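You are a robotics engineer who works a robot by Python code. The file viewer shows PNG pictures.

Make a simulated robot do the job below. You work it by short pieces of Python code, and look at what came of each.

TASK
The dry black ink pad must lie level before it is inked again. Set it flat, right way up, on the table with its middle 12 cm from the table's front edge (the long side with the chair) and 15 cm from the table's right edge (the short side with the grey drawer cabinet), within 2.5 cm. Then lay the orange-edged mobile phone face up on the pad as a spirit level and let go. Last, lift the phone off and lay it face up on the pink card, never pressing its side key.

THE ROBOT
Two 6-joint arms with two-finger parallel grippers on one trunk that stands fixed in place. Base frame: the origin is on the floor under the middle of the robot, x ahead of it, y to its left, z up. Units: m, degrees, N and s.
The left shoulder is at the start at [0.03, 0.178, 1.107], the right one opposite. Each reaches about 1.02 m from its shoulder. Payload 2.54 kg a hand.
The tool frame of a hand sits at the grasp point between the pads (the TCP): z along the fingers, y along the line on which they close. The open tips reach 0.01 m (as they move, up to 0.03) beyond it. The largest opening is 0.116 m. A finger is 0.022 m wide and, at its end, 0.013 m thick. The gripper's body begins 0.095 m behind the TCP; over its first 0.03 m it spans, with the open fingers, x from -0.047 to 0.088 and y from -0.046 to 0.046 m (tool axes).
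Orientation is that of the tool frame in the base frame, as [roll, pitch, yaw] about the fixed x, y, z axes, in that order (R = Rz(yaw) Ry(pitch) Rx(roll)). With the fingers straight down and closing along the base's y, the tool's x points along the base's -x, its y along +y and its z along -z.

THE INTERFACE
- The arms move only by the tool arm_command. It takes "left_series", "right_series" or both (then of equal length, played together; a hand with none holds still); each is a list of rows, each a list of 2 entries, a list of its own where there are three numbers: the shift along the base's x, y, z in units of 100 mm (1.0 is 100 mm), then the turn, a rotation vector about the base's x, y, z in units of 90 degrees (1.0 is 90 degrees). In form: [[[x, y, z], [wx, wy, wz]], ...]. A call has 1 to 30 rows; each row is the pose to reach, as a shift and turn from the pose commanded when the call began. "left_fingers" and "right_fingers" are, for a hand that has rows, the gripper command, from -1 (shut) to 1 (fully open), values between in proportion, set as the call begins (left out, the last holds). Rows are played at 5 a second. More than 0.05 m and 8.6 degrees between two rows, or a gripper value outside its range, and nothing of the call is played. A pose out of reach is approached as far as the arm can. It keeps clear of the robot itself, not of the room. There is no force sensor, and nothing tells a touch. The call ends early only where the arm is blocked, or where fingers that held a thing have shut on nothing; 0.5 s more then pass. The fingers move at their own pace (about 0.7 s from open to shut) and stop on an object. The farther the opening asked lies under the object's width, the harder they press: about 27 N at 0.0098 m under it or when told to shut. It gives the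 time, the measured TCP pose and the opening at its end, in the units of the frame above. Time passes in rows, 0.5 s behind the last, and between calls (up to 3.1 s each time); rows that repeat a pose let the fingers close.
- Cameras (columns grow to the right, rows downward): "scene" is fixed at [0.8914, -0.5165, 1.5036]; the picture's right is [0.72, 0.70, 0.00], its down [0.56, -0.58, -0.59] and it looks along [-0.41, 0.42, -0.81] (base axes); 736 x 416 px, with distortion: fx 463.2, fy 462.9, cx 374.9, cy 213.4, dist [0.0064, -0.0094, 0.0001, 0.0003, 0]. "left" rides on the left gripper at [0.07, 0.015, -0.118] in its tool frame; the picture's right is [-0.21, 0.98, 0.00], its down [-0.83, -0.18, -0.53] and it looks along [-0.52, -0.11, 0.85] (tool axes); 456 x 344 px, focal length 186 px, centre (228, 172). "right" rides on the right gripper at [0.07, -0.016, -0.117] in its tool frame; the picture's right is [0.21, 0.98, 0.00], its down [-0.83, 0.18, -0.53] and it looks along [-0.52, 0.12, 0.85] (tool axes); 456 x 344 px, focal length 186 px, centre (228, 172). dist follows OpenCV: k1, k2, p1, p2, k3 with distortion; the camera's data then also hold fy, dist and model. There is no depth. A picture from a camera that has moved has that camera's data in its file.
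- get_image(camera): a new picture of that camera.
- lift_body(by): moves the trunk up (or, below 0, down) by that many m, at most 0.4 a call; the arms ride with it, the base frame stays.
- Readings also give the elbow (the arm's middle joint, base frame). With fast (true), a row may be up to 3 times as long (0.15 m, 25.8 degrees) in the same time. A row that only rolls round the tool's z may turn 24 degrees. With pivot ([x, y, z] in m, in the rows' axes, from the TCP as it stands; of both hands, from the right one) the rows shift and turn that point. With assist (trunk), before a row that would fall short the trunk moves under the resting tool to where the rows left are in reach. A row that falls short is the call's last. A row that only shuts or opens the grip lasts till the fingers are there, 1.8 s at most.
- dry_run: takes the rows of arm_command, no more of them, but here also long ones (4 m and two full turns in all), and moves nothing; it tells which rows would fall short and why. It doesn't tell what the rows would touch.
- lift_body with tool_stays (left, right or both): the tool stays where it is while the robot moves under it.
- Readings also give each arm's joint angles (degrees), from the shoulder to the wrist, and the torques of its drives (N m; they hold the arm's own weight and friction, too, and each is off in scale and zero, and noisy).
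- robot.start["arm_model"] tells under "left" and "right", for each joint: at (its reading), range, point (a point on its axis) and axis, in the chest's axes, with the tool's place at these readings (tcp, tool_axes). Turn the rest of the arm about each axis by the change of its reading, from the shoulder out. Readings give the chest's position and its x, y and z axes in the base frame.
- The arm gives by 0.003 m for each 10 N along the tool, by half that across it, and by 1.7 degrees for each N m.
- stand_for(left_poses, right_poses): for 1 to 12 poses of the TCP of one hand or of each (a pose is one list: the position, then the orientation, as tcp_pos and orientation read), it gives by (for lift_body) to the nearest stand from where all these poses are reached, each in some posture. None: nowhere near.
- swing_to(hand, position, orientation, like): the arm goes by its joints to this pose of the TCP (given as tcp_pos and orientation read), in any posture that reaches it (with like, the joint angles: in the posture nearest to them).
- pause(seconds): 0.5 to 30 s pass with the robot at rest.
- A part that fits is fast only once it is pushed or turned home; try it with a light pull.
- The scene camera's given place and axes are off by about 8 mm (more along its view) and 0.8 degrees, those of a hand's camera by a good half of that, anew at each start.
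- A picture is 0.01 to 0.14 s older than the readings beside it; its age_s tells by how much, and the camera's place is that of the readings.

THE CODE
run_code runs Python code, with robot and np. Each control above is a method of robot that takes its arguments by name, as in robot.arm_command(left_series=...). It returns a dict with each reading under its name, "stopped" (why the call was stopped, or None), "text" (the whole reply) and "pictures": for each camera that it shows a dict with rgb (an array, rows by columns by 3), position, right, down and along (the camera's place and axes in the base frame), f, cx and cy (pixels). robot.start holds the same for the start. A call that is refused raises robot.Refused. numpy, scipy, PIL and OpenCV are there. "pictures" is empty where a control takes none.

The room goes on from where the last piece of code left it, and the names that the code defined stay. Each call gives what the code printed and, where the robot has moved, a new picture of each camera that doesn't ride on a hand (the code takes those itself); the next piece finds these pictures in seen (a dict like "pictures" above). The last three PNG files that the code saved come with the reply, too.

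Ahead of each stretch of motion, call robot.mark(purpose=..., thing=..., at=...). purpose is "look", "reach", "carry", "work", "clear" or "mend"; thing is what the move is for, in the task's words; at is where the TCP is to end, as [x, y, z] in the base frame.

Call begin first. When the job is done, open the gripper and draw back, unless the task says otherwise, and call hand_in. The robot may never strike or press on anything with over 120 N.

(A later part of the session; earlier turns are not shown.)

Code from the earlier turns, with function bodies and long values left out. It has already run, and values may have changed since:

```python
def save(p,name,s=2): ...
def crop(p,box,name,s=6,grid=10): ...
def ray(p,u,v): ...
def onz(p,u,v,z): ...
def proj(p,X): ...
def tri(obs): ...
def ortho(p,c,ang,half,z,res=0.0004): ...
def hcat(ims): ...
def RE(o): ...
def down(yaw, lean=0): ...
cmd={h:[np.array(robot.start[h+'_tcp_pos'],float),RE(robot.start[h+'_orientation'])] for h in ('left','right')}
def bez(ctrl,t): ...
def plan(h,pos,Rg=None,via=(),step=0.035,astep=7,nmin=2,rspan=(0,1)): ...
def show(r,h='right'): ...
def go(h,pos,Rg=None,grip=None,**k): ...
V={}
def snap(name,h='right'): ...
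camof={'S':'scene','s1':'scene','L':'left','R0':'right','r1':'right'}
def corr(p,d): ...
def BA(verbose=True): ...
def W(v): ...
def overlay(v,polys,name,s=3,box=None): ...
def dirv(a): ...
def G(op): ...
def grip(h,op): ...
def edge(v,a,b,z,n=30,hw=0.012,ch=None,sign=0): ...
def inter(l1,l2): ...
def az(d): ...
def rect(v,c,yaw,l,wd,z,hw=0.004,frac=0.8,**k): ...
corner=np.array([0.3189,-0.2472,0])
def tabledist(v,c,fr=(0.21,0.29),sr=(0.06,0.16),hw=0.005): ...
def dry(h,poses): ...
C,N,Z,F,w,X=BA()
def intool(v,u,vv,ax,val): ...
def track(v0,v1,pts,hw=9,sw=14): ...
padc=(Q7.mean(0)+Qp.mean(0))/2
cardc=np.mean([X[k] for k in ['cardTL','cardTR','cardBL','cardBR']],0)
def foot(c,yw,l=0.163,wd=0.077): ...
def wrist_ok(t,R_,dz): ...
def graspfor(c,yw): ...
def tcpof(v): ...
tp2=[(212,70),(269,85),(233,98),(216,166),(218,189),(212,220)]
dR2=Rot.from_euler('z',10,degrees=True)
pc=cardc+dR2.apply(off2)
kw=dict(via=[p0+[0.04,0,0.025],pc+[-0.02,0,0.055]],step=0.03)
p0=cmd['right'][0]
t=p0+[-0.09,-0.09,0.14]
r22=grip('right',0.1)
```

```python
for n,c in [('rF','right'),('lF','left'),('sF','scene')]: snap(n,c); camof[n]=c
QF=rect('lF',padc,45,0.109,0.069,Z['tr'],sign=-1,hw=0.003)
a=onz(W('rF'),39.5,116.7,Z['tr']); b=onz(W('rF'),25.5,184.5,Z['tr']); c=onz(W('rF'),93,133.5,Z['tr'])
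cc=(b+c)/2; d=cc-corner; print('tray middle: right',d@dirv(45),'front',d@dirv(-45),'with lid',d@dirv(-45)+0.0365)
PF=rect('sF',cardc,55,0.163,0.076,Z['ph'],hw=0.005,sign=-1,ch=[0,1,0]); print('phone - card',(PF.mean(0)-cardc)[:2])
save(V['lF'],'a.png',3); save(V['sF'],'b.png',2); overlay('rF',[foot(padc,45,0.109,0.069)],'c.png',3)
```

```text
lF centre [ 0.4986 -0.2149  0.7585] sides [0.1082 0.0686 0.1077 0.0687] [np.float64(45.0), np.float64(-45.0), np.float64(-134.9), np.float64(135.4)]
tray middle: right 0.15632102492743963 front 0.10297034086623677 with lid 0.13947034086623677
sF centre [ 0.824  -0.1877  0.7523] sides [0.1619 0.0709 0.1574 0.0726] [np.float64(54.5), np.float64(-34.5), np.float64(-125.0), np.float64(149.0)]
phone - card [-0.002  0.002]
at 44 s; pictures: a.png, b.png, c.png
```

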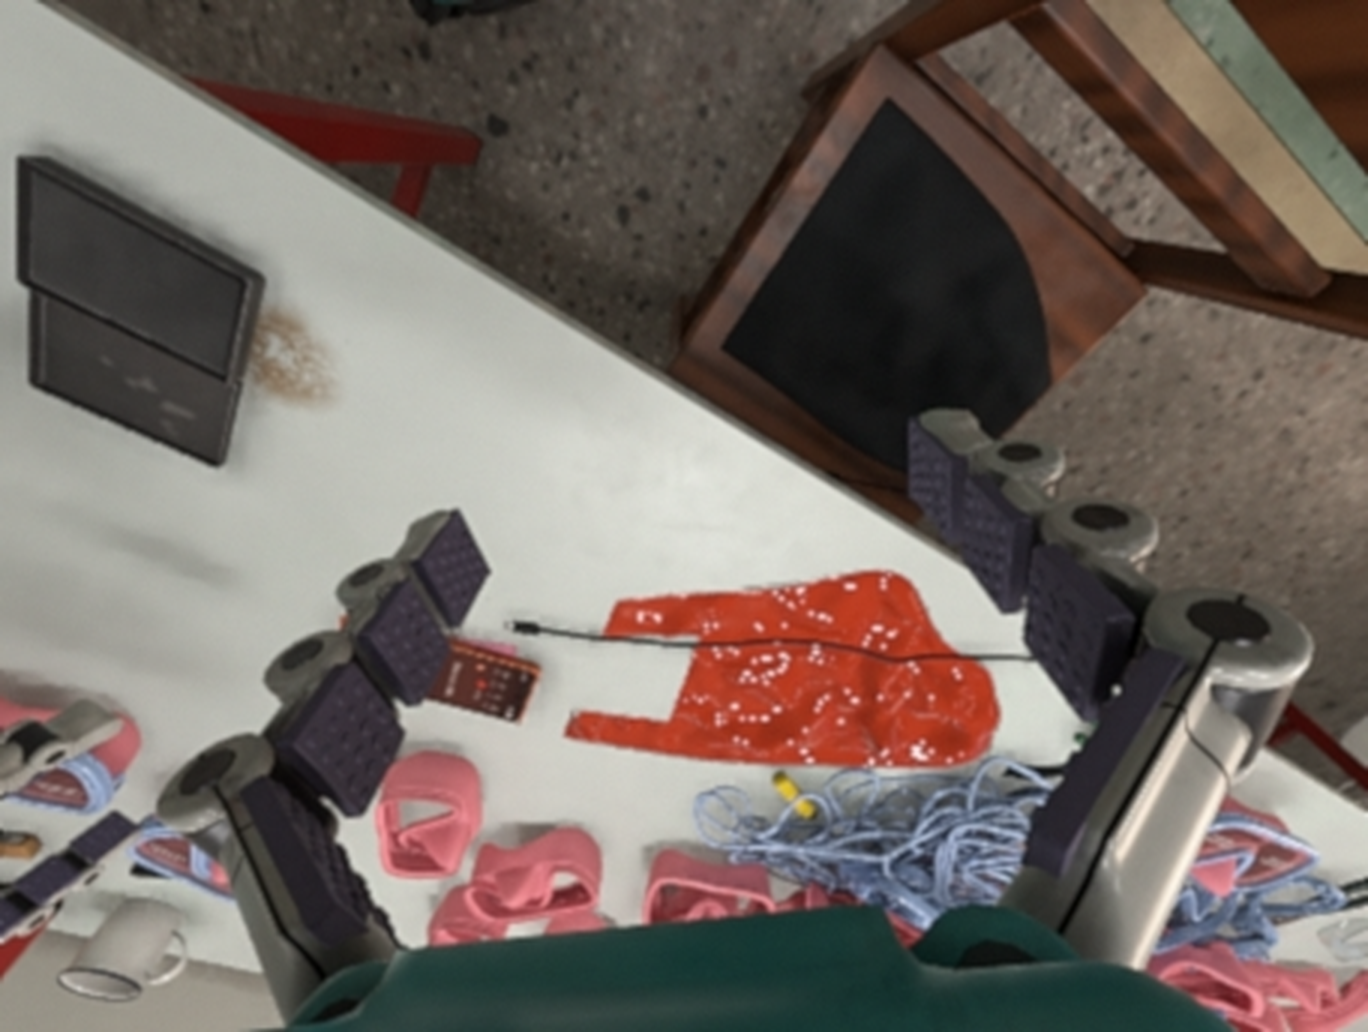

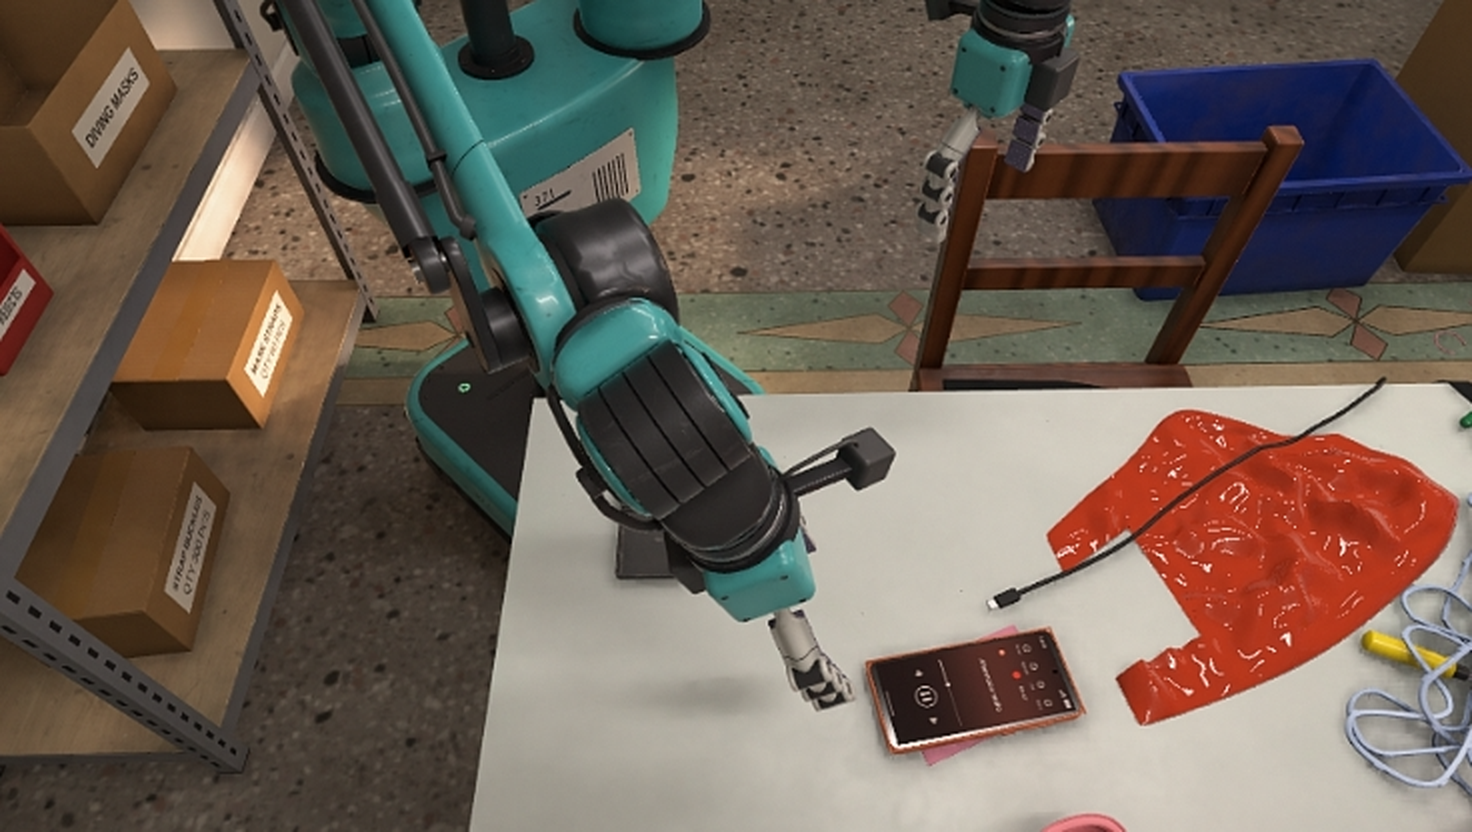

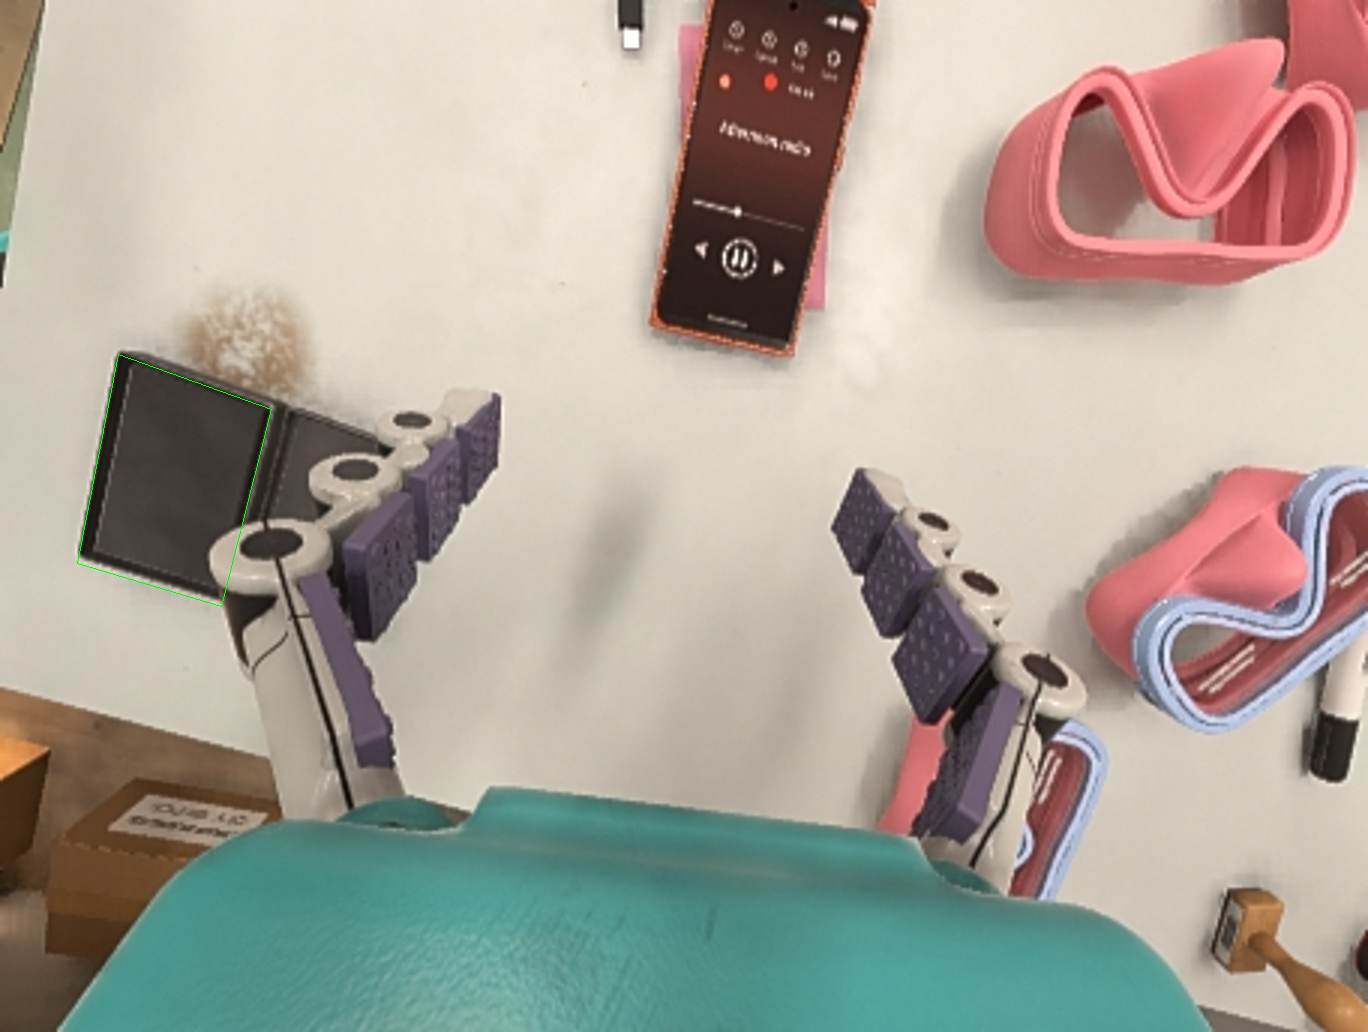

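Request:
hand_in()

```text
Handed in.
```

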